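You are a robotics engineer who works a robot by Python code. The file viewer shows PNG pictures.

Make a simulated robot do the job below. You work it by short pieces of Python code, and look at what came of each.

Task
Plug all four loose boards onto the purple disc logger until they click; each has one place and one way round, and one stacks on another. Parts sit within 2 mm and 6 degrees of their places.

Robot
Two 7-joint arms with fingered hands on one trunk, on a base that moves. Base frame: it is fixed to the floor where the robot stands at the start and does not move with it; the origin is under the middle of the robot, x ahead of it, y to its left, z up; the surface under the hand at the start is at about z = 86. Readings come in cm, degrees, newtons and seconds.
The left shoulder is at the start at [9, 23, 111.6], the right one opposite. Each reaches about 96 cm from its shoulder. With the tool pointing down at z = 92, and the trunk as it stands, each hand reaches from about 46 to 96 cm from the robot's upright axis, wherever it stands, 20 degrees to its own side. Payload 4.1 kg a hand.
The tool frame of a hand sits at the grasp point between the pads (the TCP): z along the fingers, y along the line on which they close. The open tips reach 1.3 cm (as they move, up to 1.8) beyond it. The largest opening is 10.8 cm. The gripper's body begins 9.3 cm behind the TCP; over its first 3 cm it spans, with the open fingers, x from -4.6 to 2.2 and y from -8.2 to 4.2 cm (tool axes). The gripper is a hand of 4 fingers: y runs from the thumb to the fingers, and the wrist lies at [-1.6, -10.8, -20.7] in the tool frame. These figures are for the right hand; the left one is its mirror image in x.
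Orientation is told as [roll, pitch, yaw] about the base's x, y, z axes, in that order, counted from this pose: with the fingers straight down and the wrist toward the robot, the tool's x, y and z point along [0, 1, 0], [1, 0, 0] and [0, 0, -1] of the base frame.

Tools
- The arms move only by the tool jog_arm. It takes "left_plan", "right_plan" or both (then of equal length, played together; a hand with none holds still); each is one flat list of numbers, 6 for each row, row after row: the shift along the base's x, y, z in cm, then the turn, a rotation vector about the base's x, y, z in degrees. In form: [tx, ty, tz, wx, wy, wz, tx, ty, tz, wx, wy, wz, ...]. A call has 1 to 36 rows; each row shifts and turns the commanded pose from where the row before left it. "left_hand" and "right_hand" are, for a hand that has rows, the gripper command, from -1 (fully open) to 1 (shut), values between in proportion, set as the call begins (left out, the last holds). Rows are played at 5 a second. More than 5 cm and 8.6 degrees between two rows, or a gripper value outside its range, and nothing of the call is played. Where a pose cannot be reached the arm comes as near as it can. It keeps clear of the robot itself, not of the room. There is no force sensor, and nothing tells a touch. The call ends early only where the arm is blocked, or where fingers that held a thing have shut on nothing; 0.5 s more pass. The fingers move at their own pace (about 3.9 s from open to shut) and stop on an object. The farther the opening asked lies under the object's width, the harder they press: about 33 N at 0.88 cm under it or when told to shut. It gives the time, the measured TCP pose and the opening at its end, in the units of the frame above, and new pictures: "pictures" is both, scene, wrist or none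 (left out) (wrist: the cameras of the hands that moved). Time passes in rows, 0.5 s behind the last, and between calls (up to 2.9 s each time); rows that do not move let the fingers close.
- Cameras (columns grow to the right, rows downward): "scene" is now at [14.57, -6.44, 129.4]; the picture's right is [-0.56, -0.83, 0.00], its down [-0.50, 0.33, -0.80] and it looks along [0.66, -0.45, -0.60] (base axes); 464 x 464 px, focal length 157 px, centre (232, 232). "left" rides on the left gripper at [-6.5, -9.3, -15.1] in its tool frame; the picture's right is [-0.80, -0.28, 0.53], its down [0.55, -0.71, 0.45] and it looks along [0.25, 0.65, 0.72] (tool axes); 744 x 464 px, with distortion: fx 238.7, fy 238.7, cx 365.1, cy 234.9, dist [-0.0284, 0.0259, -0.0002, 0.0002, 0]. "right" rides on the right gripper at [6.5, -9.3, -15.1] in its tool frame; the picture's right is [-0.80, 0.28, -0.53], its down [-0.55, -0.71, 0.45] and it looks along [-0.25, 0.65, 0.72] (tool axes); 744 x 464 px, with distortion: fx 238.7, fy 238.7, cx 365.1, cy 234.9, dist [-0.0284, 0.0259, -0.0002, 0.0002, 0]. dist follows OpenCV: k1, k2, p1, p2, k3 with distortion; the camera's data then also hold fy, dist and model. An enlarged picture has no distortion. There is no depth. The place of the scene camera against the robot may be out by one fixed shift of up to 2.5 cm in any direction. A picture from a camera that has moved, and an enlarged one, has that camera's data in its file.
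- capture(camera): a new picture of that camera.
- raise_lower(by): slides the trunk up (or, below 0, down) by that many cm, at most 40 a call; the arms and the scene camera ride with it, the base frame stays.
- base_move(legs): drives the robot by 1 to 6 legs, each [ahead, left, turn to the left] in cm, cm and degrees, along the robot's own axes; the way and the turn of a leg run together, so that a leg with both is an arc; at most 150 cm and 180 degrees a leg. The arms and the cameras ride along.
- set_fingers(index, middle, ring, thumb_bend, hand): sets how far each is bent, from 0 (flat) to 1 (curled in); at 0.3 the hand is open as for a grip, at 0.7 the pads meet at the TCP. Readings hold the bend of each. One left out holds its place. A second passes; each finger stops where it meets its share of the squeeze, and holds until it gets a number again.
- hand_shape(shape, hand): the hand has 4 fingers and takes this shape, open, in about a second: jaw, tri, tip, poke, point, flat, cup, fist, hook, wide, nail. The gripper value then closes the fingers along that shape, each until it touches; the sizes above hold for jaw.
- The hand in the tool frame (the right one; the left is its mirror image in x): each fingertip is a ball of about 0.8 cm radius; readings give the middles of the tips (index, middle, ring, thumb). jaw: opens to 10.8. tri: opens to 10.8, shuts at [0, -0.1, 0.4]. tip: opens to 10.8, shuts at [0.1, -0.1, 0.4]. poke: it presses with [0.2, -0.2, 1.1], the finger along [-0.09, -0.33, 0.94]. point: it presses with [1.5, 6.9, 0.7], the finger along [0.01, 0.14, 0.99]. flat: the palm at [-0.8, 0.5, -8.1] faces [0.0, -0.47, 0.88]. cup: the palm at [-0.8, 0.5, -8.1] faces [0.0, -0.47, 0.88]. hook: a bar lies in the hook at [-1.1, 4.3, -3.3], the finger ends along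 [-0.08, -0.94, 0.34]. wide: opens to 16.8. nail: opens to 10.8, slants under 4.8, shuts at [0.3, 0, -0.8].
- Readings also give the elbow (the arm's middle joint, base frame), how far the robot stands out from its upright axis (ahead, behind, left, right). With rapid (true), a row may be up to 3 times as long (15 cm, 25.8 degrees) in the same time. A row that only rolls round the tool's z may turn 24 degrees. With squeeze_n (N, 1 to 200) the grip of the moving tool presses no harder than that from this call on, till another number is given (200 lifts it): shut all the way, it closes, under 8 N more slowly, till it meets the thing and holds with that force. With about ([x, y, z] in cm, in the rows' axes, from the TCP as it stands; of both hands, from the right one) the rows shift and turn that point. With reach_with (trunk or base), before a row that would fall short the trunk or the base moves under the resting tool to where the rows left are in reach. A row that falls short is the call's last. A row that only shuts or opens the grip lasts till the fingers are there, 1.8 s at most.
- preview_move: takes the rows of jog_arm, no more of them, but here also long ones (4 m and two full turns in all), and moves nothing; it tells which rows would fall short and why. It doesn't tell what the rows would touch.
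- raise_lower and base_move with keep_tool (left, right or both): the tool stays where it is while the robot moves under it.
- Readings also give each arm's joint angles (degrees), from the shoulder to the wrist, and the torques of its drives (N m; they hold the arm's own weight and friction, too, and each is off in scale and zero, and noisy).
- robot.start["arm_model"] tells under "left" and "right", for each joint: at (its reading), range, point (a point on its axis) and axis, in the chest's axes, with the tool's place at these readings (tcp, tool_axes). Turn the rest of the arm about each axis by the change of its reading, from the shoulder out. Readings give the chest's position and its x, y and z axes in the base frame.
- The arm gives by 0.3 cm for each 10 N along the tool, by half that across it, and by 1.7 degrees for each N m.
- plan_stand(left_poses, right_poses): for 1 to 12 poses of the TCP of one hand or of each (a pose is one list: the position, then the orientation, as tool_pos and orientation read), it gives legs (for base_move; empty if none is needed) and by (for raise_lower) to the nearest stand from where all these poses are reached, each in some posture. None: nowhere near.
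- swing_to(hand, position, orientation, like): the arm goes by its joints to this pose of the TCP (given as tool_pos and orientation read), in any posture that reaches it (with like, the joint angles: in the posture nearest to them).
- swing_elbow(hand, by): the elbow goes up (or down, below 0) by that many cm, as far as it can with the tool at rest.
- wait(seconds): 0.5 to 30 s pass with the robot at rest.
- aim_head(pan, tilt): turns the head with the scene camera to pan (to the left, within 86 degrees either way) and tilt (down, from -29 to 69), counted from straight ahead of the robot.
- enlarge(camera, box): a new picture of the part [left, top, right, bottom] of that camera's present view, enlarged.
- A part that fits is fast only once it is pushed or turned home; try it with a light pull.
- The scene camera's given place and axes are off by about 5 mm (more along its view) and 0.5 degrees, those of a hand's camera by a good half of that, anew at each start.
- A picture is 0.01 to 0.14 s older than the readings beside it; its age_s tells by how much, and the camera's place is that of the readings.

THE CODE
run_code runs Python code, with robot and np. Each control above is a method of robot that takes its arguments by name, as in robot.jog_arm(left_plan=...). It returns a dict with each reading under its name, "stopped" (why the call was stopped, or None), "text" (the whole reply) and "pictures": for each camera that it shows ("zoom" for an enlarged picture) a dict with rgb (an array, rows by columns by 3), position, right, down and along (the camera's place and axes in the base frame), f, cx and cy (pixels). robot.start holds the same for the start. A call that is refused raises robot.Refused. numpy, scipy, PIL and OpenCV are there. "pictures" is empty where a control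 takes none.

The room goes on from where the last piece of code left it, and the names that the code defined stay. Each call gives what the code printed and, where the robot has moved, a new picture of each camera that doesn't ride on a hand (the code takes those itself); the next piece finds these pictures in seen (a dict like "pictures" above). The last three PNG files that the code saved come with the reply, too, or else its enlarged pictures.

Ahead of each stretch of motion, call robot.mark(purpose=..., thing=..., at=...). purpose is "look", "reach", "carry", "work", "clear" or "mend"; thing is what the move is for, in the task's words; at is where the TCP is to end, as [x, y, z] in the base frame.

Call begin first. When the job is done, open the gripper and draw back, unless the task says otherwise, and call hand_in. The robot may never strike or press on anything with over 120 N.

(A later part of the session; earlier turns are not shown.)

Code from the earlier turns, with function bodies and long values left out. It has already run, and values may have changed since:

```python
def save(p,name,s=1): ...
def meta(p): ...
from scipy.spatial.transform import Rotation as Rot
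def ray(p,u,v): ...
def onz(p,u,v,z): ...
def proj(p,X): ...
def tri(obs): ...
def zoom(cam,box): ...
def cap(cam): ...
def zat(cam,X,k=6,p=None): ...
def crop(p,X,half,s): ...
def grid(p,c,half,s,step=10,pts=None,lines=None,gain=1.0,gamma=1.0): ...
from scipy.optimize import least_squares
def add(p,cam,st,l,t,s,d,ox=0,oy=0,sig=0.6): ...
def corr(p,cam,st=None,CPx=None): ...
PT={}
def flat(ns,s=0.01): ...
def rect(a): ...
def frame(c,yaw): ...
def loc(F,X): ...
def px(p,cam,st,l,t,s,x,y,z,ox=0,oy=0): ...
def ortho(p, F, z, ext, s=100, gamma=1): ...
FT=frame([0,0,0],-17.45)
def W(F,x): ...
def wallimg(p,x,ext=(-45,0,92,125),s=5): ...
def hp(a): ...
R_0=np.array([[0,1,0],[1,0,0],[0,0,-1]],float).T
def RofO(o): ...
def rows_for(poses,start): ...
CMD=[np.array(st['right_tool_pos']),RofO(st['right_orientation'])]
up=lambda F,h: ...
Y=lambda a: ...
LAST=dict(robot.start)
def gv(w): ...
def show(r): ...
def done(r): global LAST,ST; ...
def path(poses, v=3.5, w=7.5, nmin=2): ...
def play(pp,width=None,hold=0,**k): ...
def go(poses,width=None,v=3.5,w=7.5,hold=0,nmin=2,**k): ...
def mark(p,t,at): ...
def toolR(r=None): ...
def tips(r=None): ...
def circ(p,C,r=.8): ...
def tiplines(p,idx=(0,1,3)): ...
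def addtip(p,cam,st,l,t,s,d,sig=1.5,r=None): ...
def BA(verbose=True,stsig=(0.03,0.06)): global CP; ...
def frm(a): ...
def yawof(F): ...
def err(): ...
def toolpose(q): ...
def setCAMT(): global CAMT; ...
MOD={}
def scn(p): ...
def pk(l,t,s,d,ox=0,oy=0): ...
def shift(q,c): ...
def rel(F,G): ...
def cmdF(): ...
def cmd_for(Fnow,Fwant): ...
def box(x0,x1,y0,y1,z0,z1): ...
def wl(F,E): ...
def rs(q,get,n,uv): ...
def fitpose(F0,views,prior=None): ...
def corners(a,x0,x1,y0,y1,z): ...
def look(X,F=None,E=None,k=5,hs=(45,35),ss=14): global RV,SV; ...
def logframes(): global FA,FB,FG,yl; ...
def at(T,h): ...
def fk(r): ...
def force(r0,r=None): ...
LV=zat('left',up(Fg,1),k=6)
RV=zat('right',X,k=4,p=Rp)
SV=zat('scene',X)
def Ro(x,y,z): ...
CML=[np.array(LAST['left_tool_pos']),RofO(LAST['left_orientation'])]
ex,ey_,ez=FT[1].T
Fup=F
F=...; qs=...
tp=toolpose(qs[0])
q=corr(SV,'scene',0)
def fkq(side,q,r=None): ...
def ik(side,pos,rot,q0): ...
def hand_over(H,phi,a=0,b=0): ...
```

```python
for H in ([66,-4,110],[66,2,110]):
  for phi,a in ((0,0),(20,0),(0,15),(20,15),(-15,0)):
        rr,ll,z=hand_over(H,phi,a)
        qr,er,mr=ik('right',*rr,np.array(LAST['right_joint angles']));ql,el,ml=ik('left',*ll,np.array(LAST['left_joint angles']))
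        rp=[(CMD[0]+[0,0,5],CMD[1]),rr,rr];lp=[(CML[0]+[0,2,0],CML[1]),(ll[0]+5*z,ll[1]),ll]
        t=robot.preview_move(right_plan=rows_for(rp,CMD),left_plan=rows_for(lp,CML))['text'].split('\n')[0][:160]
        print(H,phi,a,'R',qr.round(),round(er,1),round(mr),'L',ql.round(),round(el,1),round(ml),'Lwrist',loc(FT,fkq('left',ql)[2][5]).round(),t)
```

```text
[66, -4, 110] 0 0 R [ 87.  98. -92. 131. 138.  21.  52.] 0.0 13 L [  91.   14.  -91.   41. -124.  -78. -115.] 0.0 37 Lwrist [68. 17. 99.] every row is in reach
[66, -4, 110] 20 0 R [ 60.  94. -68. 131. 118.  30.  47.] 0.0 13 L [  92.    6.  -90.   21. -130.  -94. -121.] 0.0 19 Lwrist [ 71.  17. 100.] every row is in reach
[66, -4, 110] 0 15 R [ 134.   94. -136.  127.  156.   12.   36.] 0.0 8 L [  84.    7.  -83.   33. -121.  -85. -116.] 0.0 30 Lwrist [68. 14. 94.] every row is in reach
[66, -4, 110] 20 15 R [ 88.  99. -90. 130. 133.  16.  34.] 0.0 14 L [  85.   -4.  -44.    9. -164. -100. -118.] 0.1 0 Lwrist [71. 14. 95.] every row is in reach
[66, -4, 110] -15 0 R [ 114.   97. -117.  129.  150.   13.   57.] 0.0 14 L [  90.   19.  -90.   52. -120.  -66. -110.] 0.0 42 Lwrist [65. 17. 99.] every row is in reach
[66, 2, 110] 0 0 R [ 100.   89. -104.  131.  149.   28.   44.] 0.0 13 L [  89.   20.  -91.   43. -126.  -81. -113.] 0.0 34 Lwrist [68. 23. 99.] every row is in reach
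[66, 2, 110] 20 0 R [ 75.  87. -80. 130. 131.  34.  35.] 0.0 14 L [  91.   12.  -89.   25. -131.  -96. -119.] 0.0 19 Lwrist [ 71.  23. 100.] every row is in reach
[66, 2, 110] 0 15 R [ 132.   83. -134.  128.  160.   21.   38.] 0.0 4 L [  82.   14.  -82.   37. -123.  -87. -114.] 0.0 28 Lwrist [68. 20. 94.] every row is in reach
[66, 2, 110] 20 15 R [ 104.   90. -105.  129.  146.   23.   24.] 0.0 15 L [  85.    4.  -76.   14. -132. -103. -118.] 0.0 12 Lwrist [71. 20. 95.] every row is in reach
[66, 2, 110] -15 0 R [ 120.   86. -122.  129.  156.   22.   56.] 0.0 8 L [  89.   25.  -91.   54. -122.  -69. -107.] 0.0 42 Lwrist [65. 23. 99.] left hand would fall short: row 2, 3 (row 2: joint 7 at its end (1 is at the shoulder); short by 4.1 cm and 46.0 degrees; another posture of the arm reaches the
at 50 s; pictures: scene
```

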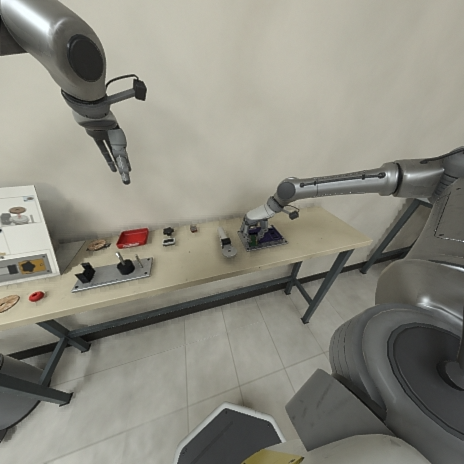

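```python
from scipy.spatial.transform import Slerp
def spath(start,poses,v=3.5,w=7.5,n=None):
    P=np.array([start[0]]+[q for q,o in poses],float);Q=[start[1]]+[o if isinstance(o,Rot) else RofO(o) for q,o in poses]
    d=[max(np.linalg.norm(P[i+1]-P[i])/v,np.degrees((Q[i+1]*Q[i].inv()).magnitude())/w,1e-3) for i in range(len(P)-1)]
    s=np.r_[0,np.cumsum(d)];n=n or max(2,int(np.ceil(s[-1]+1.6)));wt=np.ones(n)
    if n>=5: wt[[0,-1]]=.4;wt[[1,-2]]=.8
    elif n>=3: wt[[0,-1]]=.6
    u=np.clip(np.cumsum(wt)/wt.sum()*s[-1],0,s[-1]);sl=Slerp(s,Rot.concatenate(Q));out=[]
    for t in u:
        h=min(.5,t,s[-1]-t);ts=np.clip([t-h,t,t,t+h],0,s[-1])
        out.append((np.array([np.interp(ts,s,P[:,k]).mean() for k in range(3)]),sl(ts).mean()))
    return out
def showL(r):
    print(' L pos',r['left_tool_pos'],'ori',r['left_orientation'],'| cmd',CML[0],CML[1].as_euler('xyz',degrees=True))
    print(' L w',r['left_width'],'tips',r['left_fingertips'],'q',r['left_joint angles'],'tau',r['left_joint torques'],'elbow',r['left_elbow'])
def play2(rp=None,lp=None,rw=None,lw=None,hold=0,**k):
    if rp: k['right_plan']=rows_for(rp,CMD)+[0.]*6*hold
    if lp: k['left_plan']=rows_for(lp,CML)+[0.]*6*hold
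    if rw is not None: k['right_hand']=gv(rw)
    if lw is not None: k['left_hand']=gv(lw)
    r=robot.jog_arm(**k)
    if rp: CMD[:]=[np.array(rp[-1][0]),rp[-1][1]]
    if lp: CML[:]=[np.array(lp[-1][0]),lp[-1][1]]
    if r['stopped']: print(r['text'])
    done(r);showL(r);return r
def tipsL(r=None):
    r=r or LAST;return np.array(r['left_tool_pos'])+np.array(r['left_fingertips'])@(RofO(r['left_orientation']).as_matrix()@R_0).T
rr,ll,hz=hand_over([64,-4,114],8,-5)
rp=spath(CMD,[(CMD[0]+[0,0,3.5],CMD[1]),rr],v=2.2,w=6)
lp=spath(CML,[(ll[0]+4*hz,ll[1])],n=len(rp));print(len(rp),np.degrees((ll[1]*CML[1].inv()).magnitude()))
print(robot.preview_move(right_plan=rows_for(rp+[rr],CMD),left_plan=rows_for(lp+[ll],CML))['text'])
for (p,o),(p2,o2) in list(zip(rp,lp))[::3]: print(loc(FT,p).round(),loc(FT,p2).round(),'Lwrist',loc(FT,p2+o2.as_matrix()@R_0@[1.6,-11.7,-20.7]).round())
```

```text
23 133.7344573383975
every row is in reach
left fingertips at the last pose, as now bent (base frame): [[57.9, -22.9, 120.0], [59.7, -23.5, 120.4], [61.5, -23.6, 120.7], [61.4, -22.7, 108.2]]
right fingertips at the last pose, as now bent (base frame): [[61.0, -24.2, 115.1], [61.4, -24.2, 113.3], [57.4, -30.5, 110.5], [57.9, -23.2, 113.6]]
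[ 62. -25.  91.] [ 66.  13. 118.] Lwrist [ 54.  11. 138.]
[ 62. -23.  95.] [ 66.  11. 117.] Lwrist [ 50.  15. 135.]
[ 63. -20.  98.] [ 66.   9. 117.] Lwrist [ 48.  19. 130.]
[ 63. -17. 101.] [ 65.   7. 116.] Lwrist [ 49.  22. 125.]
[ 63. -14. 104.] [ 65.   6. 116.] Lwrist [ 51.  25. 119.]
[ 63. -11. 107.] [ 65.   4. 115.] Lwrist [ 55.  26. 113.]
[ 64.  -8. 111.] [ 64.   2. 115.] Lwrist [ 61.  25. 109.]
[ 64.  -6. 113.] [ 64.   1. 114.] Lwrist [ 66.  22. 105.]
at 50 s; pictures: scene
```

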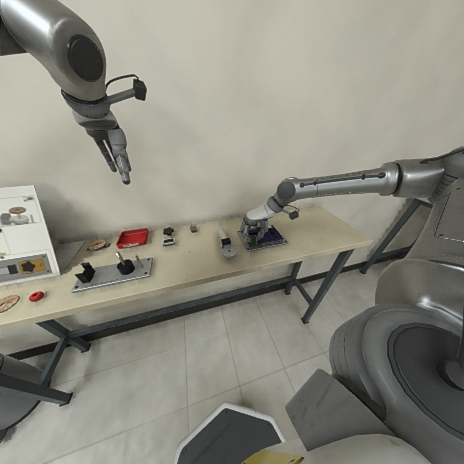

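```python
BOX=[262,212,448,328]
A=zoom('right',BOX)
mark('mend','green board',rr[0])
play([(CMD[0]+[0,0,d],CMD[1]) for d in (.3,.8,1.4)])
B=zoom('right',BOX)
done(robot.hand_shape(shape='tri',hand='left'))
C=zoom('right',BOX)
save(np.hstack([grid(p,(330,220),(170,170),1.5,50,gamma=.65) for p in (A,B,C)]),'a.png')
save(np.dstack([p['rgb'][50:390,160:500,1] for p in (A,B,C)]),'b.png',3)
```

```text
ST 27 t 51.4 stopped None
 pos [52.03, -42.35, 91.44] ori [-4.2, -0.3, 55.7] | cmd [ 52.006 -42.311  91.369] [-4.54  -0.217 55.534]
 w 1.94 bend [0.64, 0.63, 1.0, 0.62] tips [[0.88, 1.6, 0.34], [-0.96, 1.75, 0.4], [-2.73, -0.49, -7.14], [-0.01, -1.87, 0.3]]
 q [94.7, 105.1, -100.7, 122.0, 118.5, -40.7, -35.0] tau [11.52, 1.37, 8.65, -0.95, -0.66, 0.67, -0.06] elbow [13.81, -59.81, 122.02] chest [0.55, -0.18, 108.69]
ST 28 t 52.3 stopped None
 pos [52.03, -42.33, 91.44] ori [-4.2, -0.3, 55.7] | cmd [ 52.006 -42.311  91.369] [-4.54  -0.217 55.534]
 w 1.98 bend [0.64, 0.63, 1.0, 0.62] tips [[0.88, 1.6, 0.34], [-0.96, 1.75, 0.4], [-2.73, -0.49, -7.14], [-0.01, -1.87, 0.3]]
 q [94.8, 105.1, -100.7, 121.9, 118.5, -40.7, -35.0] tau [10.75, 2.01, 8.87, -1.58, -0.69, 0.78, -0.1] elbow [13.81, -59.81, 122.02] chest [0.56, -0.18, 108.69]
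crop 160 50 1.5
crop 160 50 1.5
crop 160 50 1.5
at 52 s; pictures: scene, a.png, b.png
```

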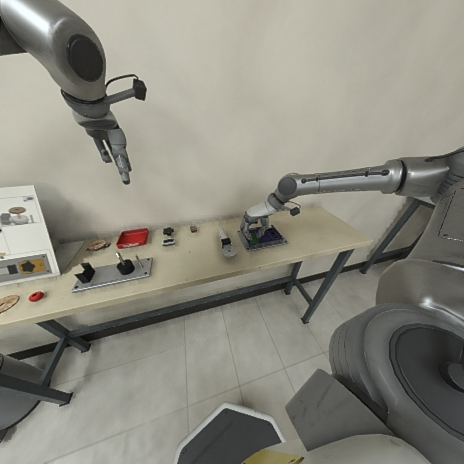

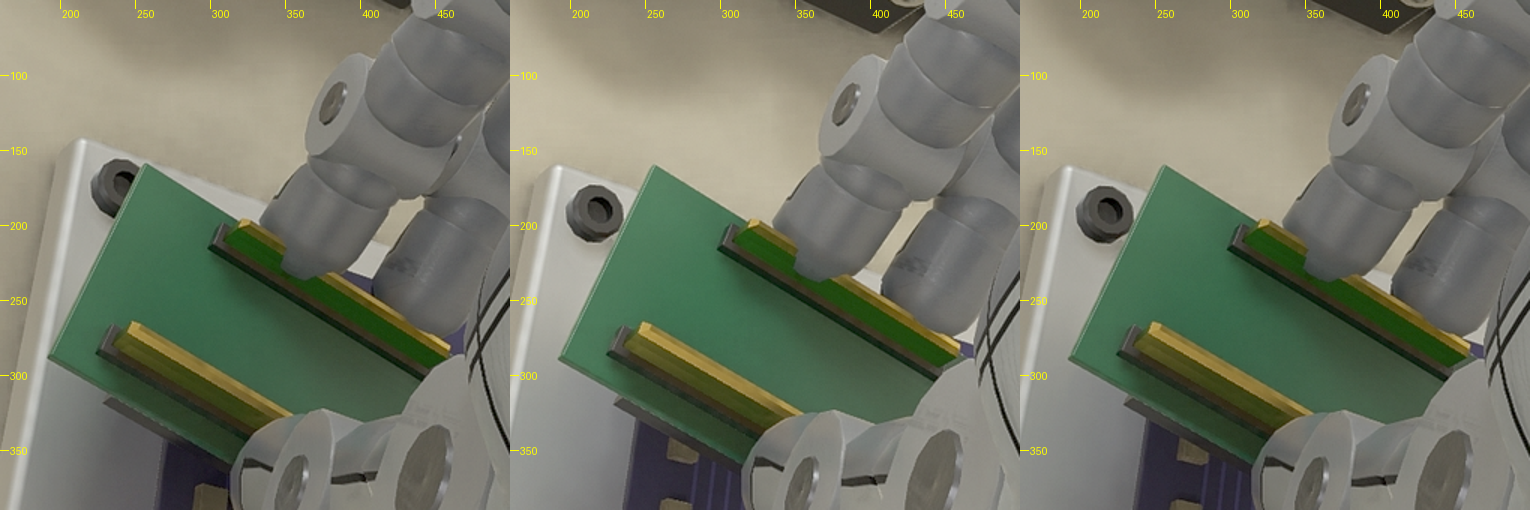

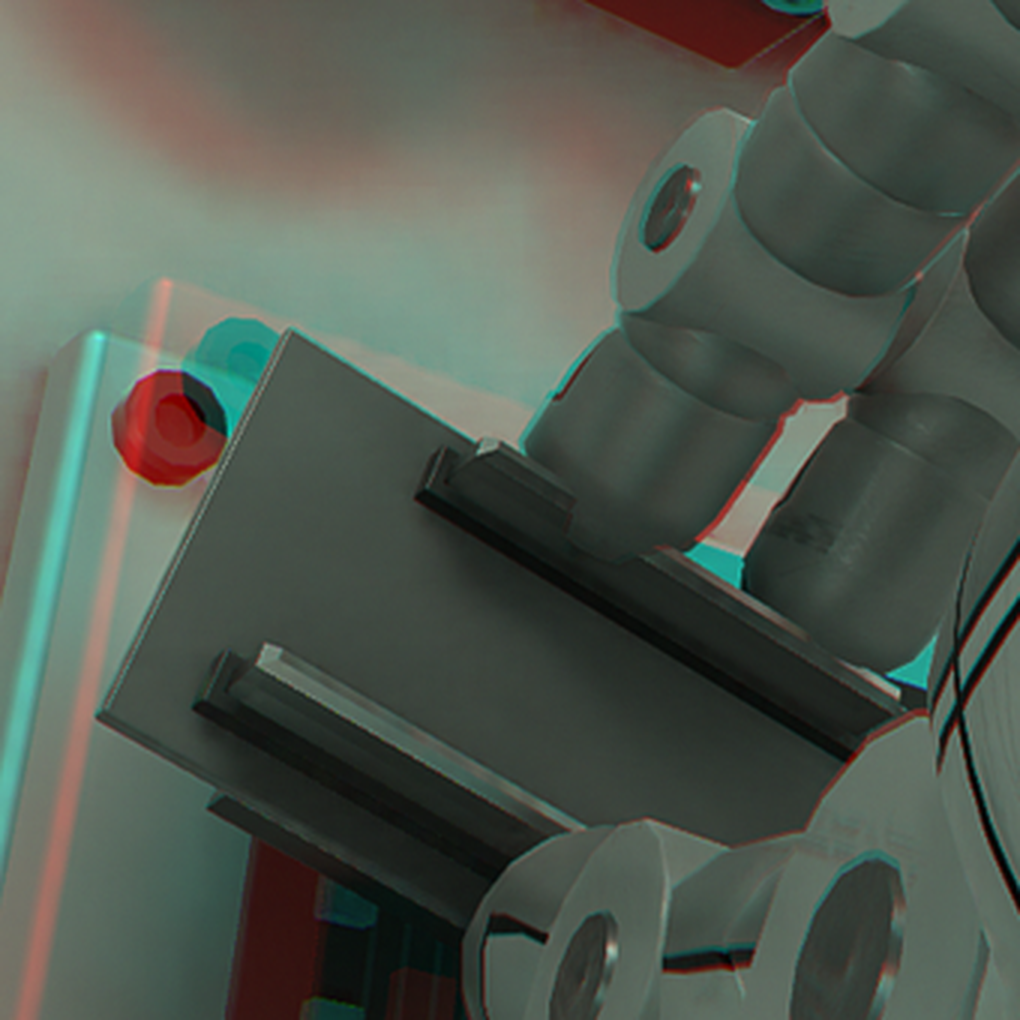

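```python
rp=spath(CMD,[(CMD[0]+[0,0,2.2],CMD[1]),rr],v=2.2,w=6)
lp=spath(CML,[(ll[0]+4*hz,ll[1])],n=len(rp))
t=robot.preview_move(right_plan=rows_for(rp+[rr],CMD),left_plan=rows_for(lp+[ll],CML))['text'];print(t[:200])
def moved(F,c0,c1):
    D=(c1[1]*c0[1].inv()).as_matrix();return c1[0]+D@(F[0]-c0[0]),D@F[1]
Fh=moved(Fup,(CMD[0]-[0,0,1.4],CMD[1]),rr)
if t.startswith('every'):
    play2(rp,lp,lw=8.0)
def look3(X,F=None):
    global RV,LV,SV
    RV=zat('right',X,k=3.5);LV=zat('left',X,k=3.5);SV=zat('scene',X)
    pts=[W(F,MOD[n]) for n in ('gNL','gNR','gFL','gFR')]+[tipsL()[i] for i in (0,1,3)]
    save(grid(corr(RV,'right'),(372,231),(372,231),2,50,pts=pts,gamma=.7),'a.png')
    save(grid(corr(LV,'left'),(372,231),(372,231),2,50,pts=pts,gamma=.6),'b.png')
    save(grid(corr(SV,'scene',0),X,(150,130),4,20,pts=pts,gamma=.7),'c.png')
look3(Fh[0]+1.5*hz,Fh)
```

```text
every row is in reach
left fingertips at the last pose, as now bent (base frame): [[57.8, -22.9, 120.0], [59.6, -23.5, 120.4], [64.1, -18.1, 114.2], [61.3, -22.8, 108.2]]
right fingertips at the last 
ST 29 t 58.8 stopped None
 pos [59.61, -24.04, 114.04] ori [95.0, -8.1, -18.4] | cmd [ 59.512 -24.101 113.9  ] [ 95.049  -7.969 -18.152]
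 w 1.84 bend [0.64, 0.63, 1.0, 0.62] tips [[0.88, 1.6, 0.34], [-0.89, 1.67, 0.53], [-2.73, -0.49, -7.14], [-0.01, -1.87, 0.3]]
 q [35.9, 93.9, -26.9, 130.9, 160.5, 15.8, 24.0] tau [11.36, 14.08, 8.72, -0.74, -0.86, 0.6, -0.17] elbow [16.39, -61.06, 113.73] chest [0.59, -0.14, 108.73]
 L pos [60.98, -18.89, 114.56] ori [55.9, -80.6, -163.6] | cmd [ 61.155 -18.874 114.379] [  57.845  -80.575 -165.645]
 L w 7.83 tips [[-0.93, 4.68, 0.44], [1.01, 4.72, 0.36], [2.75, -0.82, -5.98], [0.55, -4.66, 0.23]] q [95.7, 24.7, -90.0, 51.8, -128.6, -76.6, -117.6] tau [19.14, 13.16, 4.86, -3.63, 1.22, -0.78, -0.2] elbow [47.24, 24.01, 115.43]
crop 0 0 2
crop 0 0 2
crop 78 135 4
at 59 s; pictures: scene, a.png, b.png, c.png
```

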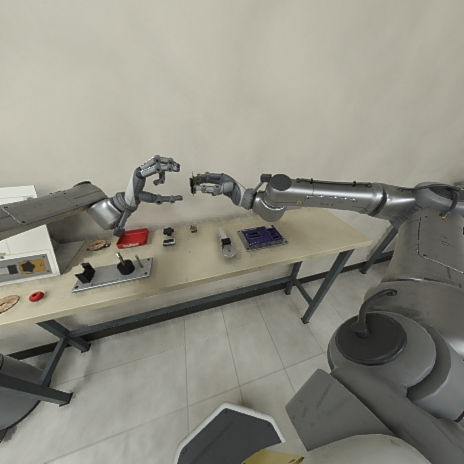

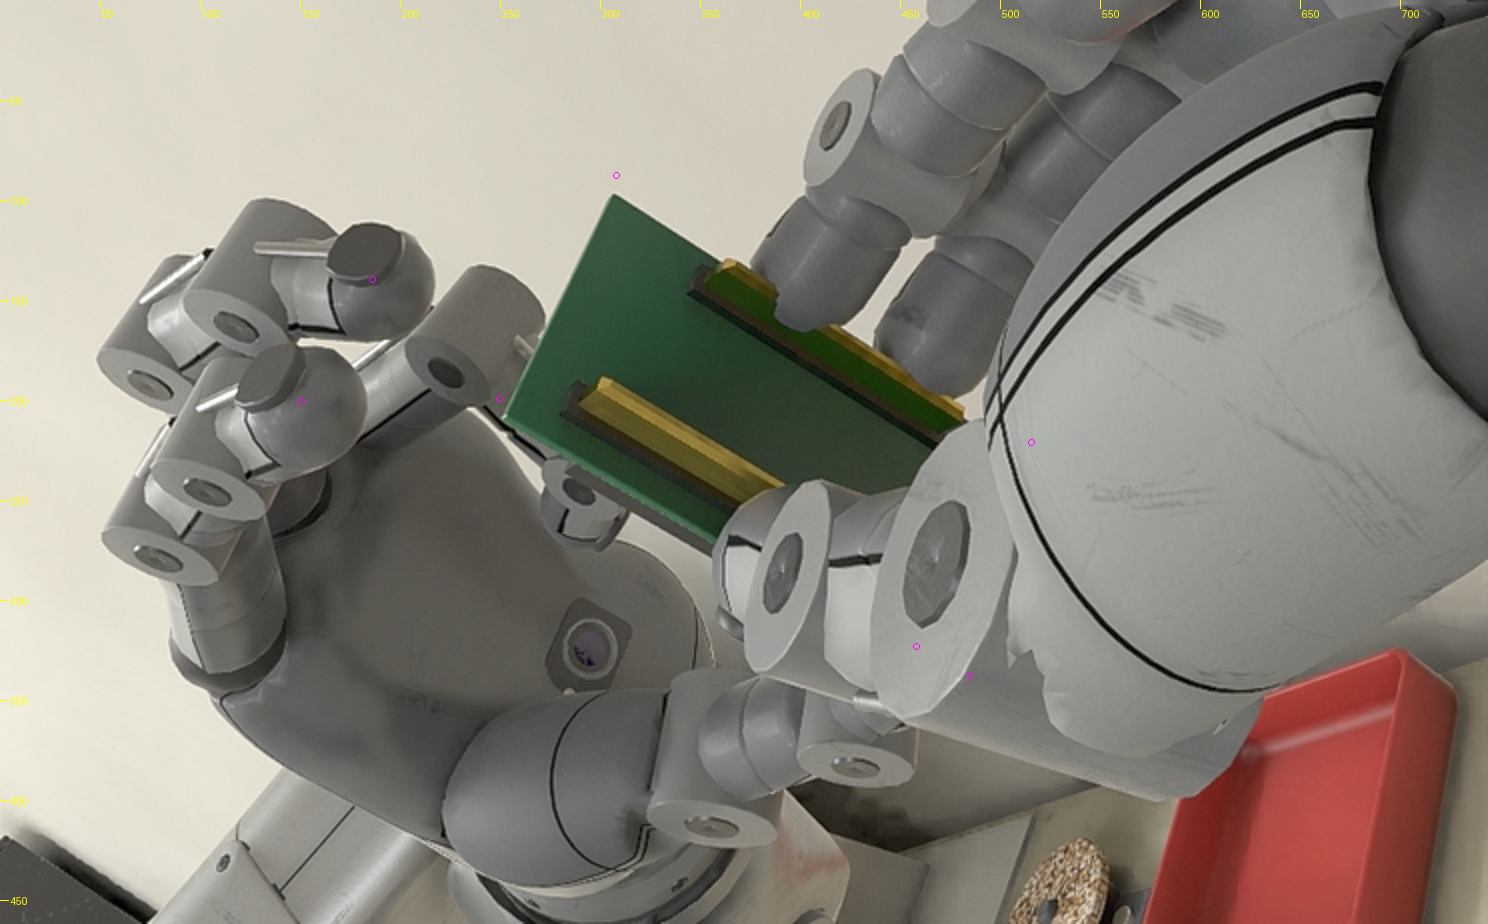

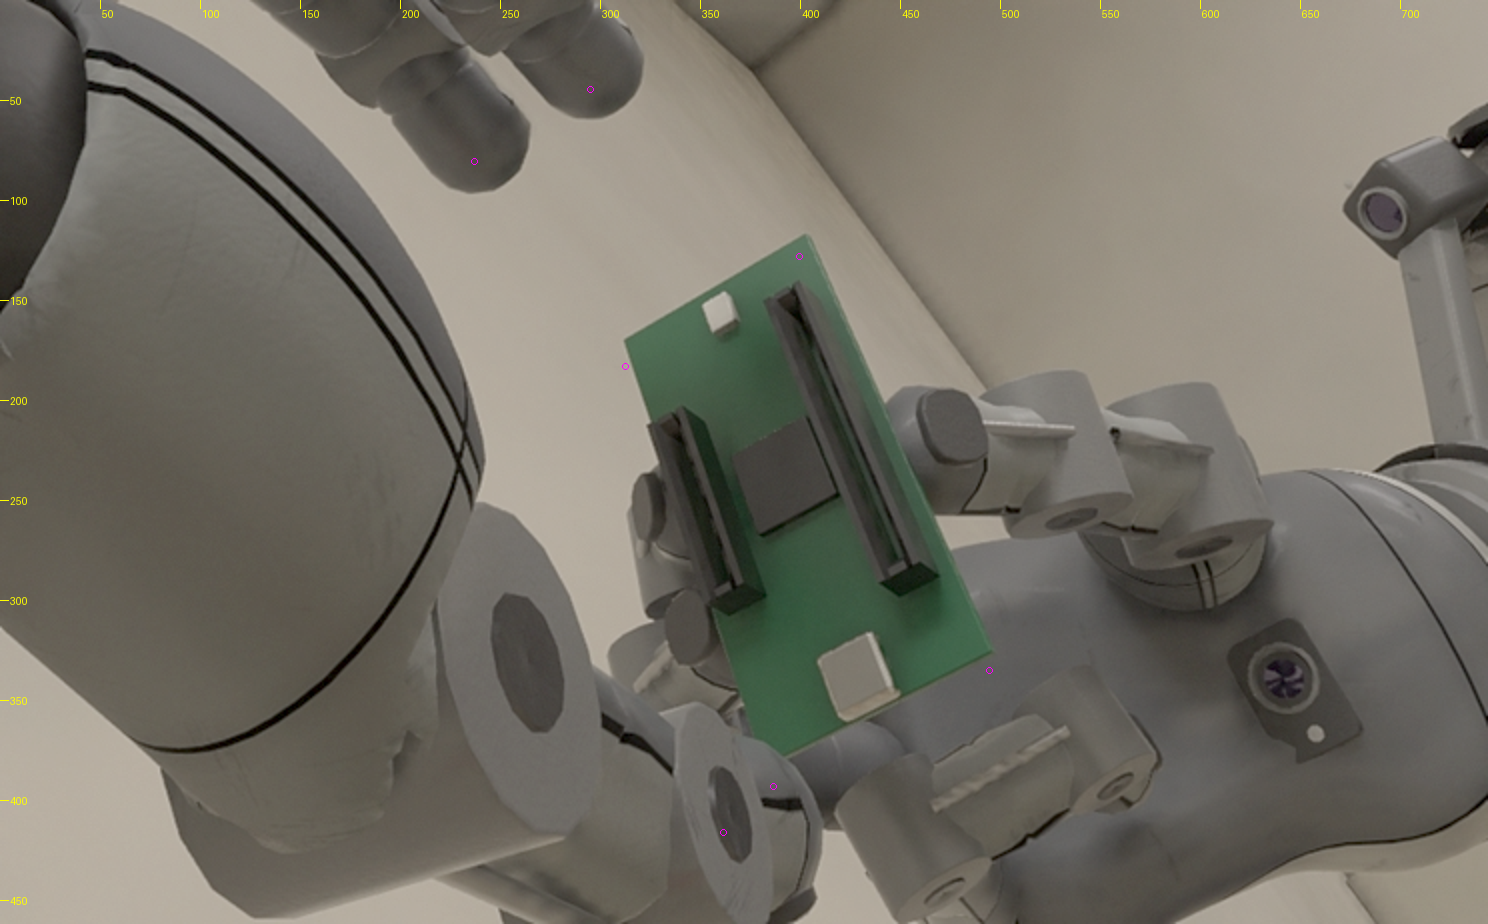

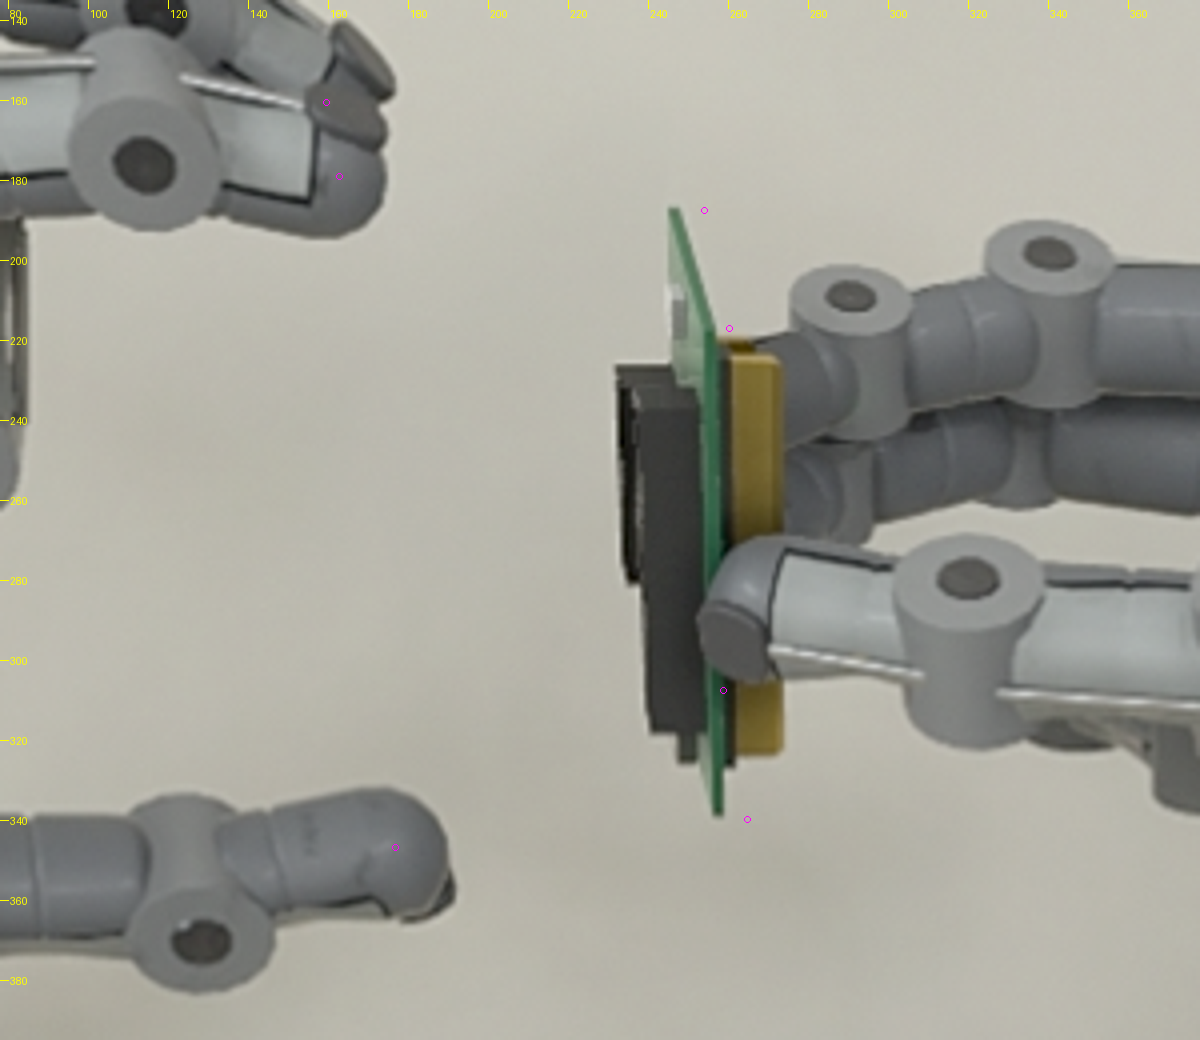

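```python
def settips():
    T=tipsL();PT['Li'],PT['Lm'],PT['Lt']=T[0],T[1],T[3]
settips()
F,qs=fitpose(Fh,[(corr(RV,'right'),pk(0,0,2,dict(guNL=(615,194),guFL=(505,415),gbSNL=(731,259),gbLNL=(606,376))),pk(0,0,2,dict(Li=(304,408),Lm=(376,282))),1.2,(.2,.3)),
 (corr(LV,'left'),pk(0,0,2,dict(gNL=(624,341),gFL=(805,235),gFR=(990,651),gsLFL=(797,282),gsSNL=(647,424),gsLNL=(764,300),gsLNR=(881,583))),pk(0,0,2,dict(Li=(587,62),Lm=(474,135))),1.2,(.3,.4)),
 (corr(SV,'scene',0),pk(78,135,4,dict(gNL=(669,208),guNL=(679,208),gFR=(712,816),guFR=(724,816),gsSNL=(615,366))),pk(78,135,4,dict(Li=(331,183),Lt=(386,850))),.7,(.2,.15))])
Fh=F;print(loc(Fh,tipsL()))
TL=(np.array(LAST['left_tool_pos']),RofO(LAST['left_orientation']).as_matrix()@R_0)
bx,by,bz=Fh[1].T;Rw=np.stack([np.cross(by,-bz),by,-bz],1)
D=Rot.from_matrix(Rw@TL[1].T);print(np.degrees(D.as_rotvec()))
tgt=(CML[0]+W(Fh,[.12,0,.37])-TL[0],D*CML[1])
lp=spath(CML,[(tgt[0]+2*bz,tgt[1]),tgt],v=1.3)
t=robot.preview_move(left_plan=rows_for(lp,CML))['text'];print(t[:100])
print('right ring tip in board',loc(Fh,tips()[2]))
```

```text
{'guNL': [0.1, -0.4], 'guFL': [0.6, 0.2], 'gbSNL': [-0.5, -1.6], 'gbLNL': [-0.3, -0.2]} {'Li': [-0.0, 0.2], 'Lm': [0.0, 2.2]}
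{'gNL': [-0.8, -0.3], 'gFL': [0.7, -0.7], 'gFR': [1.1, 0.6], 'gsLFL': [0.5, -1.8], 'gsSNL': [-1.2, -0.0], 'gsLNL': [-0.9, -0.5], 'gsLNR': [-1.8, -0.2]} {'Li': [2.4, 1.2], 'Lm': [0.2, 1.8]}
{'gNL': [0.1, 0.6], 'guNL': [1.0, 0.7], 'gFR': [0.1, 0.7], 'guFR': [0.3, 0.6], 'gsSNL': [-0.6, -0.1]} {'Li': [-0.7, -2.1], 'Lt': [0.0, -1.4]}
sd [0.036 0.03  0.028 0.375 0.354 0.67 ] cams [ 0.097 -0.066  0.126 -0.353 -0.22   0.146  0.146 -0.499  0.002 -0.064
 -0.118  0.12  -0.187 -0.007  0.047  0.108  0.007 -0.102]
[[ 0.707  4.535  3.97 ]
 [-1.235  4.542  3.955]
 [-3.188 -1.21  10.039]
 [-0.62  -4.83   3.837]]
[ 0.855 -1.544  2.93 ]
every row is in reach
left fingertips at the last pose, as now bent (base frame): [[57.9, -22.9, 118
right ring tip in board [ 0.788 -2.544 -8.319]
at 59 s; pictures: scene
```

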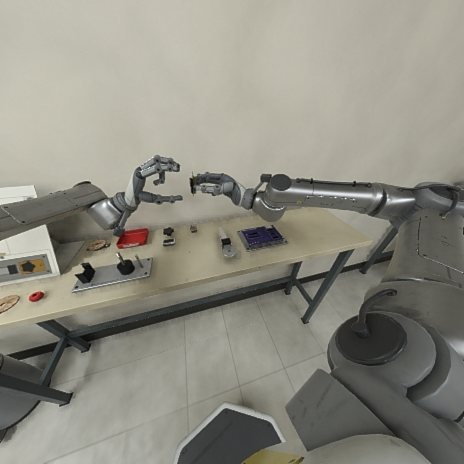

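```python
tgt=(CML[0]+W(Fh,[.12,-.05,.40])-TL[0],D*CML[1])
mark('mend','green board',tgt[0])
play2(None,spath(CML,[(tgt[0]+2*bz,tgt[1]),tgt],v=1.3),lw=7.4)
print(loc(Fh,tipsL()))
look3(Fh[0],Fh)
```

```text
ST 30 t 60.3 stopped None
 pos [59.62, -24.04, 114.03] ori [95.0, -8.1, -18.4] | cmd [ 59.512 -24.101 113.9  ] [ 95.049  -7.969 -18.152]
 w 1.84 bend [0.64, 0.63, 1.0, 0.62] tips [[0.88, 1.6, 0.34], [-0.89, 1.67, 0.53], [-2.73, -0.49, -7.14], [-0.01, -1.87, 0.3]]
 q [35.9, 93.9, -27.0, 130.9, 160.6, 15.8, 24.0] tau [11.44, 14.86, 9.01, -0.72, -0.92, 0.57, -0.13] elbow [16.39, -61.06, 113.73] chest [0.59, -0.17, 108.73]
 L pos [59.75, -22.5, 114.17] ori [55.3, -79.1, -160.0] | cmd [ 59.925 -22.495 114.02 ] [  55.767  -78.849 -160.67 ]
 L w 7.32 tips [[-0.9, 4.51, 0.46], [0.98, 4.48, 0.4], [2.67, -0.85, -5.84], [0.45, -4.55, 0.31]] q [96.5, 22.9, -89.5, 54.5, -128.0, -70.9, -123.0] tau [18.57, 14.88, 4.91, -2.78, 1.27, -0.75, -0.29] elbow [47.4, 22.41, 115.32]
[[ 1.021  4.433 -0.031]
 [-0.858  4.4    0.033]
 [-2.529 -0.965  6.248]
 [-0.316 -4.63   0.074]]
crop 0 0 2
crop 0 0 2
crop 79 136 4
at 60 s; pictures: scene, a.png, b.png, c.png
```

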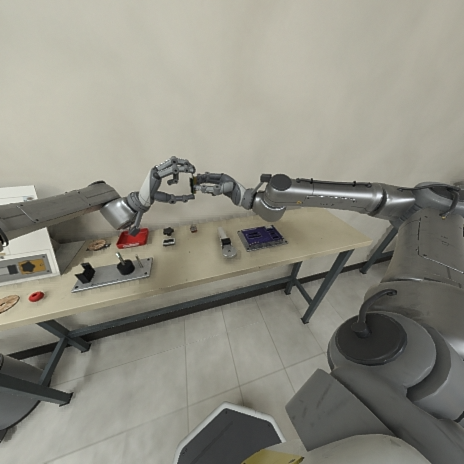

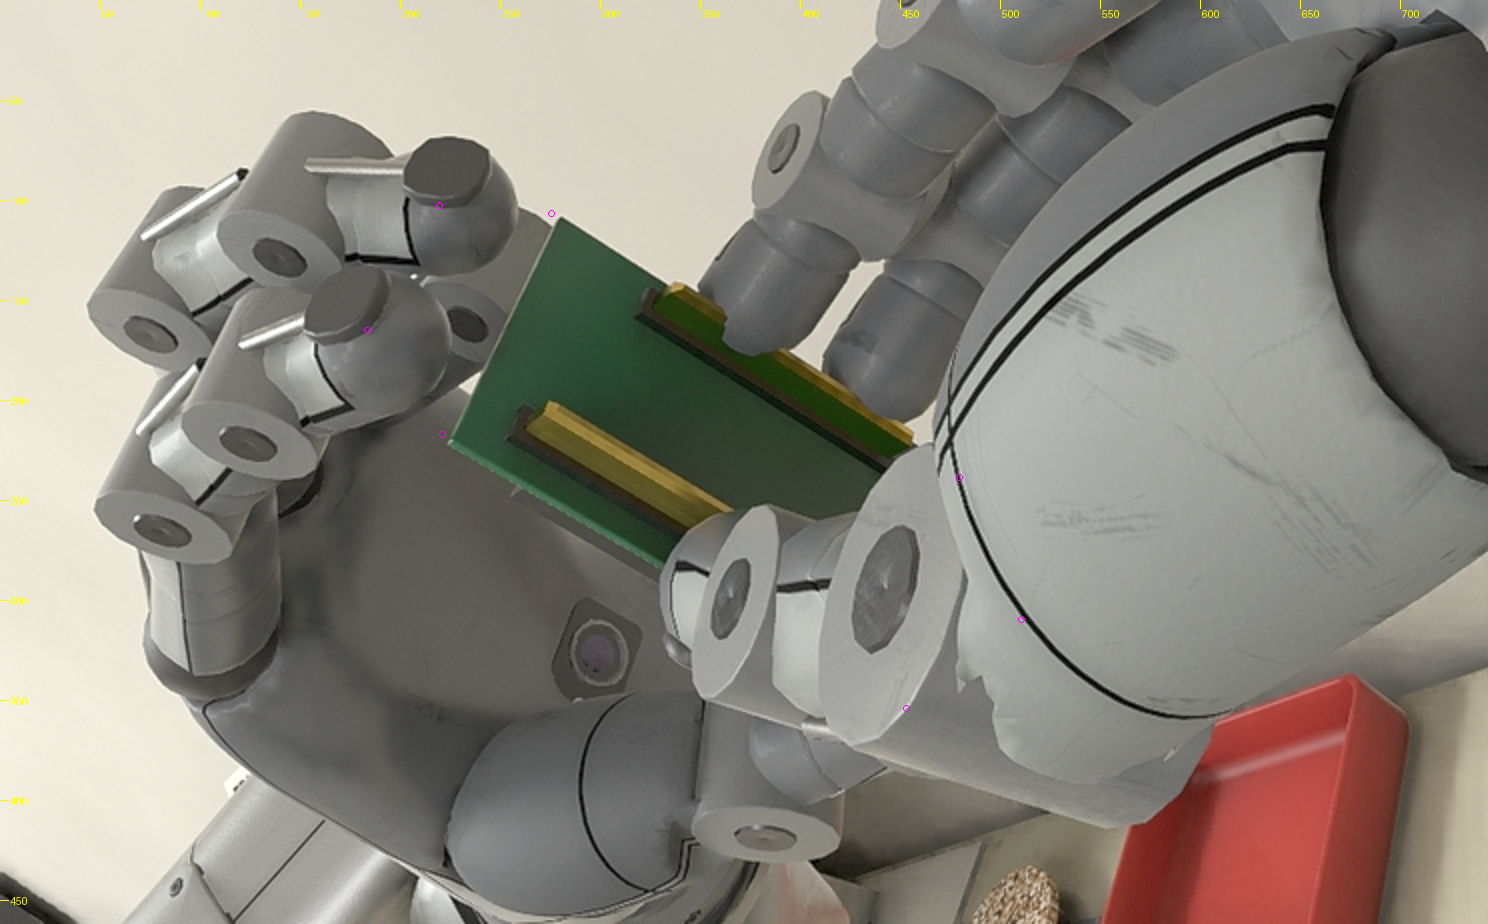

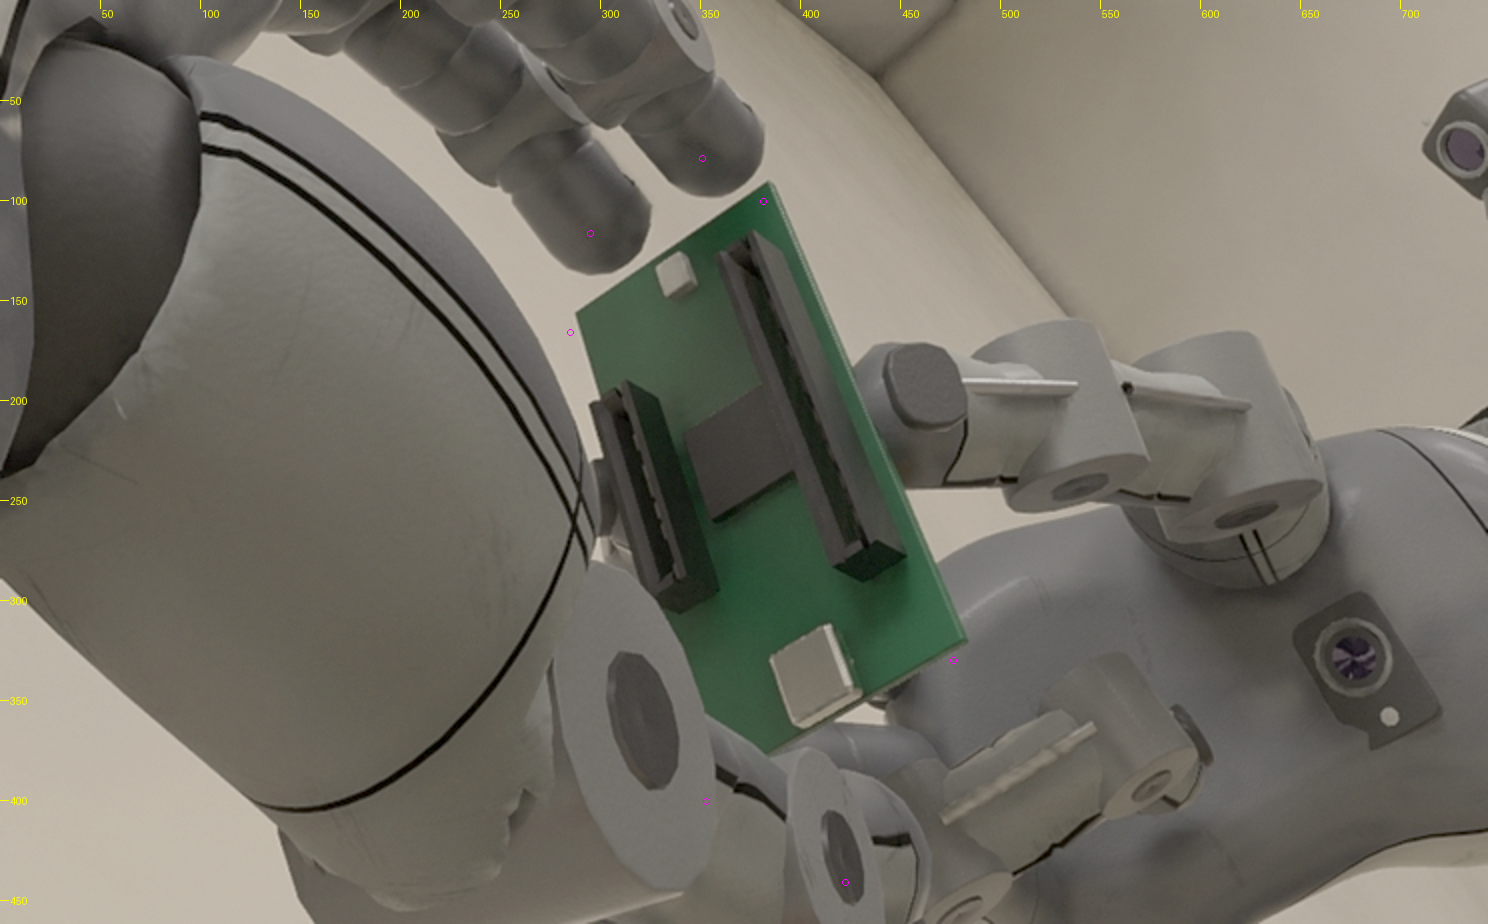

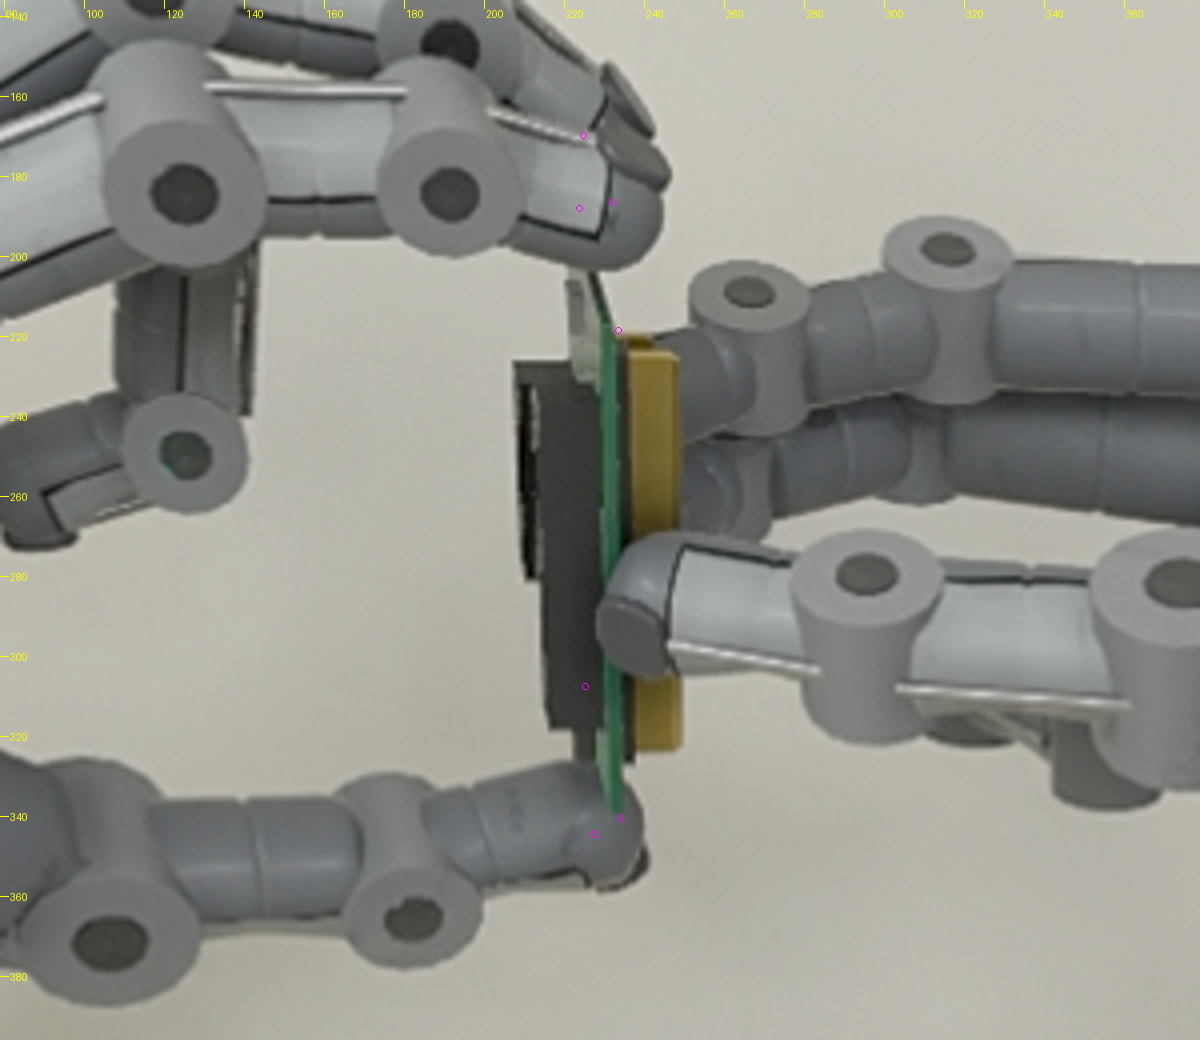

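```python
D2=Rot.from_rotvec(bx*np.radians(1.2))
play2(None,[(CML[0]+.08*by+.03*bz,D2*CML[1])],lw=0,hold=3,squeeze_n=10)
print(loc(Fh,tipsL()))
look3(Fh[0],Fh)
```

```text
ST 31 t 61.6 stopped None
 pos [59.62, -24.08, 114.03] ori [95.0, -8.1, -18.4] | cmd [ 59.512 -24.101 113.9  ] [ 95.049  -7.969 -18.152]
 w 1.94 bend [0.64, 0.63, 1.0, 0.61] tips [[0.94, 1.55, 0.36], [-0.87, 1.73, 0.39], [-2.73, -0.49, -7.14], [-0.01, -1.87, 0.3]]
 q [35.8, 93.9, -26.9, 130.9, 160.5, 15.8, 24.1] tau [11.33, 14.46, 9.31, -0.28, -1.02, 0.4, -0.17] elbow [16.39, -61.06, 113.73] chest [0.59, -0.17, 108.73]
 L pos [59.81, -22.27, 114.28] ori [60.5, -79.4, -165.6] | cmd [ 59.918 -22.471 114.102] [  61.119  -79.477 -166.114]
 L w 5.94 tips [[-0.9, 3.81, 0.49], [0.9, 3.83, 0.37], [2.7, -0.71, -6.32], [0.35, -3.71, 0.42]] q [96.0, 22.4, -89.0, 53.7, -127.9, -72.0, -122.9] tau [18.28, 13.56, 4.92, -2.38, 1.12, -0.64, -0.22] elbow [47.37, 22.3, 115.13]
[[ 1.031  3.817  0.258]
 [-0.77   3.842  0.373]
 [-2.609 -0.847  6.949]
 [-0.249 -3.697  0.147]]
crop 0 0 2
crop 0 0 2
crop 78 136 4
at 62 s; pictures: scene, a.png, b.png, c.png
```

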